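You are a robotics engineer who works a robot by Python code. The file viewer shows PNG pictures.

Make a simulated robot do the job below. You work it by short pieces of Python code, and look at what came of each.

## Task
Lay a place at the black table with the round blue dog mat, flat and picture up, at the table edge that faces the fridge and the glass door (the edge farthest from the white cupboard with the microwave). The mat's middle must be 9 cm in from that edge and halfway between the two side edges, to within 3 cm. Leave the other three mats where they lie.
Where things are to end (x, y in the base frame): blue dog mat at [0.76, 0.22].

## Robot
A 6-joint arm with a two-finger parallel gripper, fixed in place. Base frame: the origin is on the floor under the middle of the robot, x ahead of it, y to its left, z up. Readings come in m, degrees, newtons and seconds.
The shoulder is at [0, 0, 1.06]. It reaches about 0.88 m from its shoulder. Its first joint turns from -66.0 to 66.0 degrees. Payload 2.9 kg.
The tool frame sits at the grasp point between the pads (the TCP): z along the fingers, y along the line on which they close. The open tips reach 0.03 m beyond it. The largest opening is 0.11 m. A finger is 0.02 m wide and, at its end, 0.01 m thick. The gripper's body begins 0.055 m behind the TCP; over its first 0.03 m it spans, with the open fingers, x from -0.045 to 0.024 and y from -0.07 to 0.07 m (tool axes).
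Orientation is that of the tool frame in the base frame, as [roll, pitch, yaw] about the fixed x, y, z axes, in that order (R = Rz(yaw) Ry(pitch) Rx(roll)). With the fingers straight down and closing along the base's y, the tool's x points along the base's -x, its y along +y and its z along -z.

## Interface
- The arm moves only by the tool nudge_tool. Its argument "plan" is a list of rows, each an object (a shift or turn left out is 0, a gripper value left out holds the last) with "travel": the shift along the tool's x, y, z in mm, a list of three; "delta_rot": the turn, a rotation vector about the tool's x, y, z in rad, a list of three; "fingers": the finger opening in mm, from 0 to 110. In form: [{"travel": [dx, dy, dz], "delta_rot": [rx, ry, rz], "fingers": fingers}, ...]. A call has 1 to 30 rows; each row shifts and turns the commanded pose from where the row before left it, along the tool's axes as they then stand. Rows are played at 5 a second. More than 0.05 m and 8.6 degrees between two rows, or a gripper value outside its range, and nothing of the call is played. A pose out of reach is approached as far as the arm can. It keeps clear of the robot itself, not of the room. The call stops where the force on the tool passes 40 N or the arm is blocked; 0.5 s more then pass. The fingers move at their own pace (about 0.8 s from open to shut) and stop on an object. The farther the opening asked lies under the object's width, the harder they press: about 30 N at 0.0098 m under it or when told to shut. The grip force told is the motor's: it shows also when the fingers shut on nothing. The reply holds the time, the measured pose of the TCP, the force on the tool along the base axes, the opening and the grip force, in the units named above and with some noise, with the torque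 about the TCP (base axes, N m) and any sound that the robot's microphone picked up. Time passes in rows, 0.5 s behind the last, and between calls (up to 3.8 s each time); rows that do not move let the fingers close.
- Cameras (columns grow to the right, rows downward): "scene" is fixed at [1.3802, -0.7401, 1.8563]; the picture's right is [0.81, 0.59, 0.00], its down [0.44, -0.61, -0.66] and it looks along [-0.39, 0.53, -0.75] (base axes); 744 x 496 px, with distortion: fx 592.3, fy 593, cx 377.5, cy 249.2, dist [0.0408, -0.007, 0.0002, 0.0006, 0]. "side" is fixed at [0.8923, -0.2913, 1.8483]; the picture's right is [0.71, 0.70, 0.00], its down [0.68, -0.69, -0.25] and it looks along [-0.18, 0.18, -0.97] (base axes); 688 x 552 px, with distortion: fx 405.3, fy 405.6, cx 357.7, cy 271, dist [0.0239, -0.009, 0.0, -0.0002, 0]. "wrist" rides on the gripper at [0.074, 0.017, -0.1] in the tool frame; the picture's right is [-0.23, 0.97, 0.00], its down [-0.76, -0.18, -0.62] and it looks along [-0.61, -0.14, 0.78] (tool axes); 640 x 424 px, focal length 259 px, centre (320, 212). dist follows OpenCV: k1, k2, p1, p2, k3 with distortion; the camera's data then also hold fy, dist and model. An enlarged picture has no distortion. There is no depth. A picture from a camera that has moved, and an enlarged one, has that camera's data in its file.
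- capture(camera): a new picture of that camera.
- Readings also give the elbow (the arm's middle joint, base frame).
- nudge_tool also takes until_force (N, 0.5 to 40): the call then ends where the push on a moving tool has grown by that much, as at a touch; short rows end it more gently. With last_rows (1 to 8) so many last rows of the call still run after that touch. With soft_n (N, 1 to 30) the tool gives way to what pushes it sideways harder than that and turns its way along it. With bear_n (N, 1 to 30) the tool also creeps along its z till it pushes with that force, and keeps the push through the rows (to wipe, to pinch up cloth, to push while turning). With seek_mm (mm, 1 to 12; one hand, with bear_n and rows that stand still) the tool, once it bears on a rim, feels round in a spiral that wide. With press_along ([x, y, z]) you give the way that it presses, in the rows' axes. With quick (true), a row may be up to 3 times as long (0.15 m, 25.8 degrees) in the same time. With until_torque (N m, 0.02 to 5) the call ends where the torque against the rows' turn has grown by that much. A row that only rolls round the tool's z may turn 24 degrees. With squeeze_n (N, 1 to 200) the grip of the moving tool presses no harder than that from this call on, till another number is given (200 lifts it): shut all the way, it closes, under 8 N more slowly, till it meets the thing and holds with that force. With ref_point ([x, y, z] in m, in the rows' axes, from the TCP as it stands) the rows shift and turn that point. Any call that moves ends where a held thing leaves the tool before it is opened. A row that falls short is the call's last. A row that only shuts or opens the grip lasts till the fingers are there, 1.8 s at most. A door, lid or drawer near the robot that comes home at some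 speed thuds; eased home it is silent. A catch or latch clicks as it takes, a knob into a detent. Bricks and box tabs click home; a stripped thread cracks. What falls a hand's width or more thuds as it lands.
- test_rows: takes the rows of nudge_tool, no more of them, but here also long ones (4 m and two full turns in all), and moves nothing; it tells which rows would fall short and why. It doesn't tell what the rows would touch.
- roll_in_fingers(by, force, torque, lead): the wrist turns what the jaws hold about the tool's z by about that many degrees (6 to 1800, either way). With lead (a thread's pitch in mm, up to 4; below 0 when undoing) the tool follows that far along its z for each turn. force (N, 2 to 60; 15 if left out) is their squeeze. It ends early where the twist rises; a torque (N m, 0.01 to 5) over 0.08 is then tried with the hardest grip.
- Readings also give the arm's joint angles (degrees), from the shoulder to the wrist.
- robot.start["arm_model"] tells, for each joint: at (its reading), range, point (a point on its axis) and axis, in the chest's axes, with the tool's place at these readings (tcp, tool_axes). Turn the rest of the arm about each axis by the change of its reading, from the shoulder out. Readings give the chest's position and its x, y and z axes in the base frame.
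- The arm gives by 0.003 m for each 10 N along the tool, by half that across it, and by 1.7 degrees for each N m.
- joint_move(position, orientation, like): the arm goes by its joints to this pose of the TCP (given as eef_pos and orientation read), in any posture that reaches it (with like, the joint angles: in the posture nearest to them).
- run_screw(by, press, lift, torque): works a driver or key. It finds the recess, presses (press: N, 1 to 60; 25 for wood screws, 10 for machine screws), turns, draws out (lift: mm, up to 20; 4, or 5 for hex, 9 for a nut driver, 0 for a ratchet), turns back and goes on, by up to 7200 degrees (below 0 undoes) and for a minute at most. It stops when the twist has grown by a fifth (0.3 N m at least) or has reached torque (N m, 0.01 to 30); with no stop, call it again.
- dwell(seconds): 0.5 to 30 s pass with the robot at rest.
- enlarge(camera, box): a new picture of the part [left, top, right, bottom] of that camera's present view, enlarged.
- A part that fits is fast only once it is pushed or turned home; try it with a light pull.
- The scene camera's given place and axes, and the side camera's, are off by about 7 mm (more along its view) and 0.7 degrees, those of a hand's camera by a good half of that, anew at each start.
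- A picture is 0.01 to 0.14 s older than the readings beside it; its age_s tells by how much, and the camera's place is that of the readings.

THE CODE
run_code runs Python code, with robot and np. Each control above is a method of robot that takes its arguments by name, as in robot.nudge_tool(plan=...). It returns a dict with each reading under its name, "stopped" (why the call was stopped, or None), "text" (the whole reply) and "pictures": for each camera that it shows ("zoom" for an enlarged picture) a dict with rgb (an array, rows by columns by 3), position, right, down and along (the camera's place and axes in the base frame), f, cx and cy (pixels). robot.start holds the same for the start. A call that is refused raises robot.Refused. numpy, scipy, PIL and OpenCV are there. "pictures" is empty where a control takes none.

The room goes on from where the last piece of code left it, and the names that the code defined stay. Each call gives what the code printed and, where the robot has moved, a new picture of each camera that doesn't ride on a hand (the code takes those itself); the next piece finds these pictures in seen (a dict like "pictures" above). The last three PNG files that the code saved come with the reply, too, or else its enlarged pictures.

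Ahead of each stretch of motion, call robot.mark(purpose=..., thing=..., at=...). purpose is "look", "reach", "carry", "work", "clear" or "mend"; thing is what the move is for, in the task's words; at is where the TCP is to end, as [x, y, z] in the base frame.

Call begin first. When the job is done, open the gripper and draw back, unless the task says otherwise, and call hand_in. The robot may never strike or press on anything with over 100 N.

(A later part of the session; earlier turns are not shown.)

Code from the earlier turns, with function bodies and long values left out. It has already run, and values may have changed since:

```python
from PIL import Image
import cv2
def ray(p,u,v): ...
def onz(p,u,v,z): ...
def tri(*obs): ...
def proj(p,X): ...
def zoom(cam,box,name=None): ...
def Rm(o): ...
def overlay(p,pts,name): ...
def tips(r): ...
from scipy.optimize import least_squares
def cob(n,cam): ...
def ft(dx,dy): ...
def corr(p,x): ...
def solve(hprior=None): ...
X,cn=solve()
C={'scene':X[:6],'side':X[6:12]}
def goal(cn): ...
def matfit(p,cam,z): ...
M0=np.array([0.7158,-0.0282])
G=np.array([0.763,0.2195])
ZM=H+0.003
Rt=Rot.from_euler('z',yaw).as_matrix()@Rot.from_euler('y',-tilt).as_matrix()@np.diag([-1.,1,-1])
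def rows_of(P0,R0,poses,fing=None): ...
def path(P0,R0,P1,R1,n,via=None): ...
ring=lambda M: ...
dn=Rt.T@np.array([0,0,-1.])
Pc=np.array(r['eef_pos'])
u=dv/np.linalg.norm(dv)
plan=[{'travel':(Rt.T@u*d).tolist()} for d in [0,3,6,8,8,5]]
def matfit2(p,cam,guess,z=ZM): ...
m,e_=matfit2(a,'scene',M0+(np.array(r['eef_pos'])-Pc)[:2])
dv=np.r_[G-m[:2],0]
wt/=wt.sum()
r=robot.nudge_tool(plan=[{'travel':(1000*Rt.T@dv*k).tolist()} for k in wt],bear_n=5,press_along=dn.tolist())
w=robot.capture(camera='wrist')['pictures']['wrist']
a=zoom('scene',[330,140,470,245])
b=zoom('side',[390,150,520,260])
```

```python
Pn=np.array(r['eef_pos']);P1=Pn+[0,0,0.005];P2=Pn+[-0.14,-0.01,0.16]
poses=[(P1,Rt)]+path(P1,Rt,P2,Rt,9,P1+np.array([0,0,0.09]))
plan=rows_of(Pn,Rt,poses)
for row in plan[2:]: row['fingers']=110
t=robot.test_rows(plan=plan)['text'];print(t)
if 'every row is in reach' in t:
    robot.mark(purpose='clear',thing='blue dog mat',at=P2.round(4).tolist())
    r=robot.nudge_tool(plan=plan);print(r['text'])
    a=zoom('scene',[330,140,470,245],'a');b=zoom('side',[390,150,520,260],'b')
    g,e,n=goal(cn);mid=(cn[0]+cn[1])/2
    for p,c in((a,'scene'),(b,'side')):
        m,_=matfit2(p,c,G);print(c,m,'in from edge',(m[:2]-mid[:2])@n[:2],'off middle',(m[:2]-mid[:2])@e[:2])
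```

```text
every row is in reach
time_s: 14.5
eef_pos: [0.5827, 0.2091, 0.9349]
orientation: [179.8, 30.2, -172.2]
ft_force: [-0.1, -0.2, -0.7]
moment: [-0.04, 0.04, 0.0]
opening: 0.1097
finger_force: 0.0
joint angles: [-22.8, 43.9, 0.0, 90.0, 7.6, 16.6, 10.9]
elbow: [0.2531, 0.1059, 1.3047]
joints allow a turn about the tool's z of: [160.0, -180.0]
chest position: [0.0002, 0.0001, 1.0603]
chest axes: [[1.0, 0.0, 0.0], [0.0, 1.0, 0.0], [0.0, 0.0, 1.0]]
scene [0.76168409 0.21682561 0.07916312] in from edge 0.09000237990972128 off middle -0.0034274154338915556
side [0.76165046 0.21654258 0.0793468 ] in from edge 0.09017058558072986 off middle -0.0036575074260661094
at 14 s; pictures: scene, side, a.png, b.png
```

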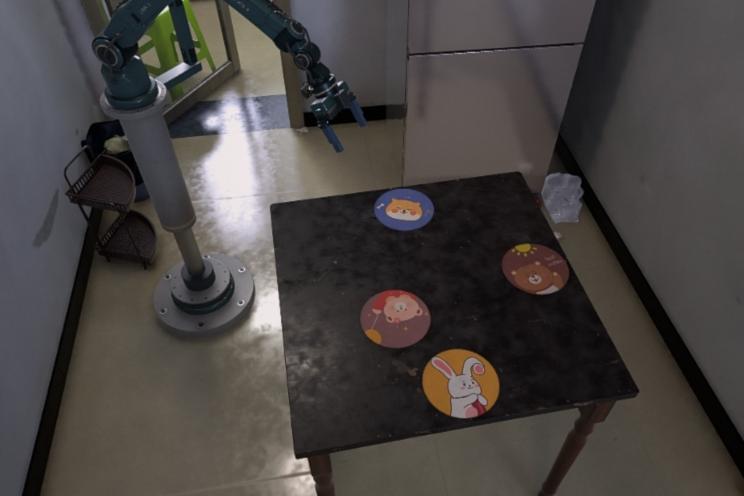

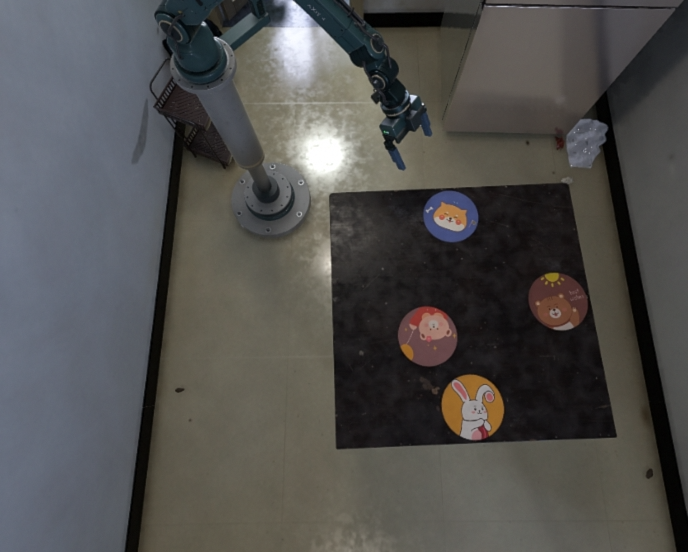

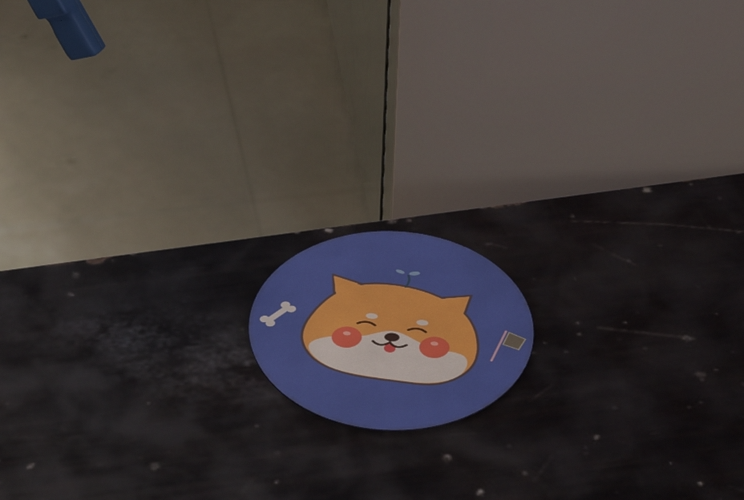

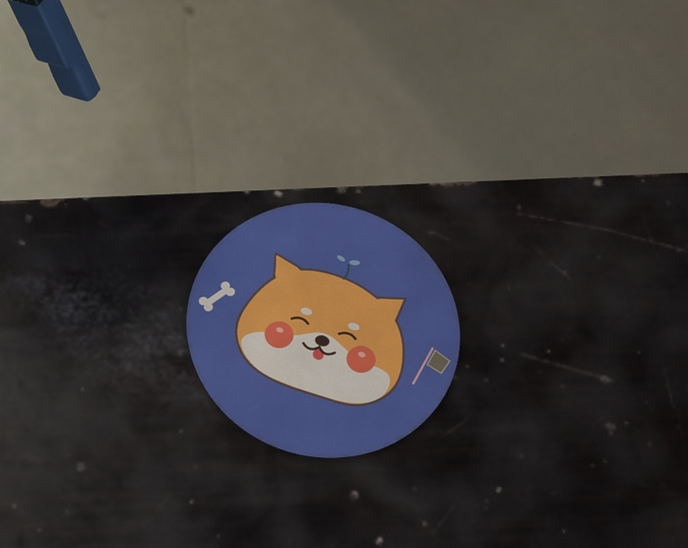

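Request:
hand_in()

```text
Handed in.
```

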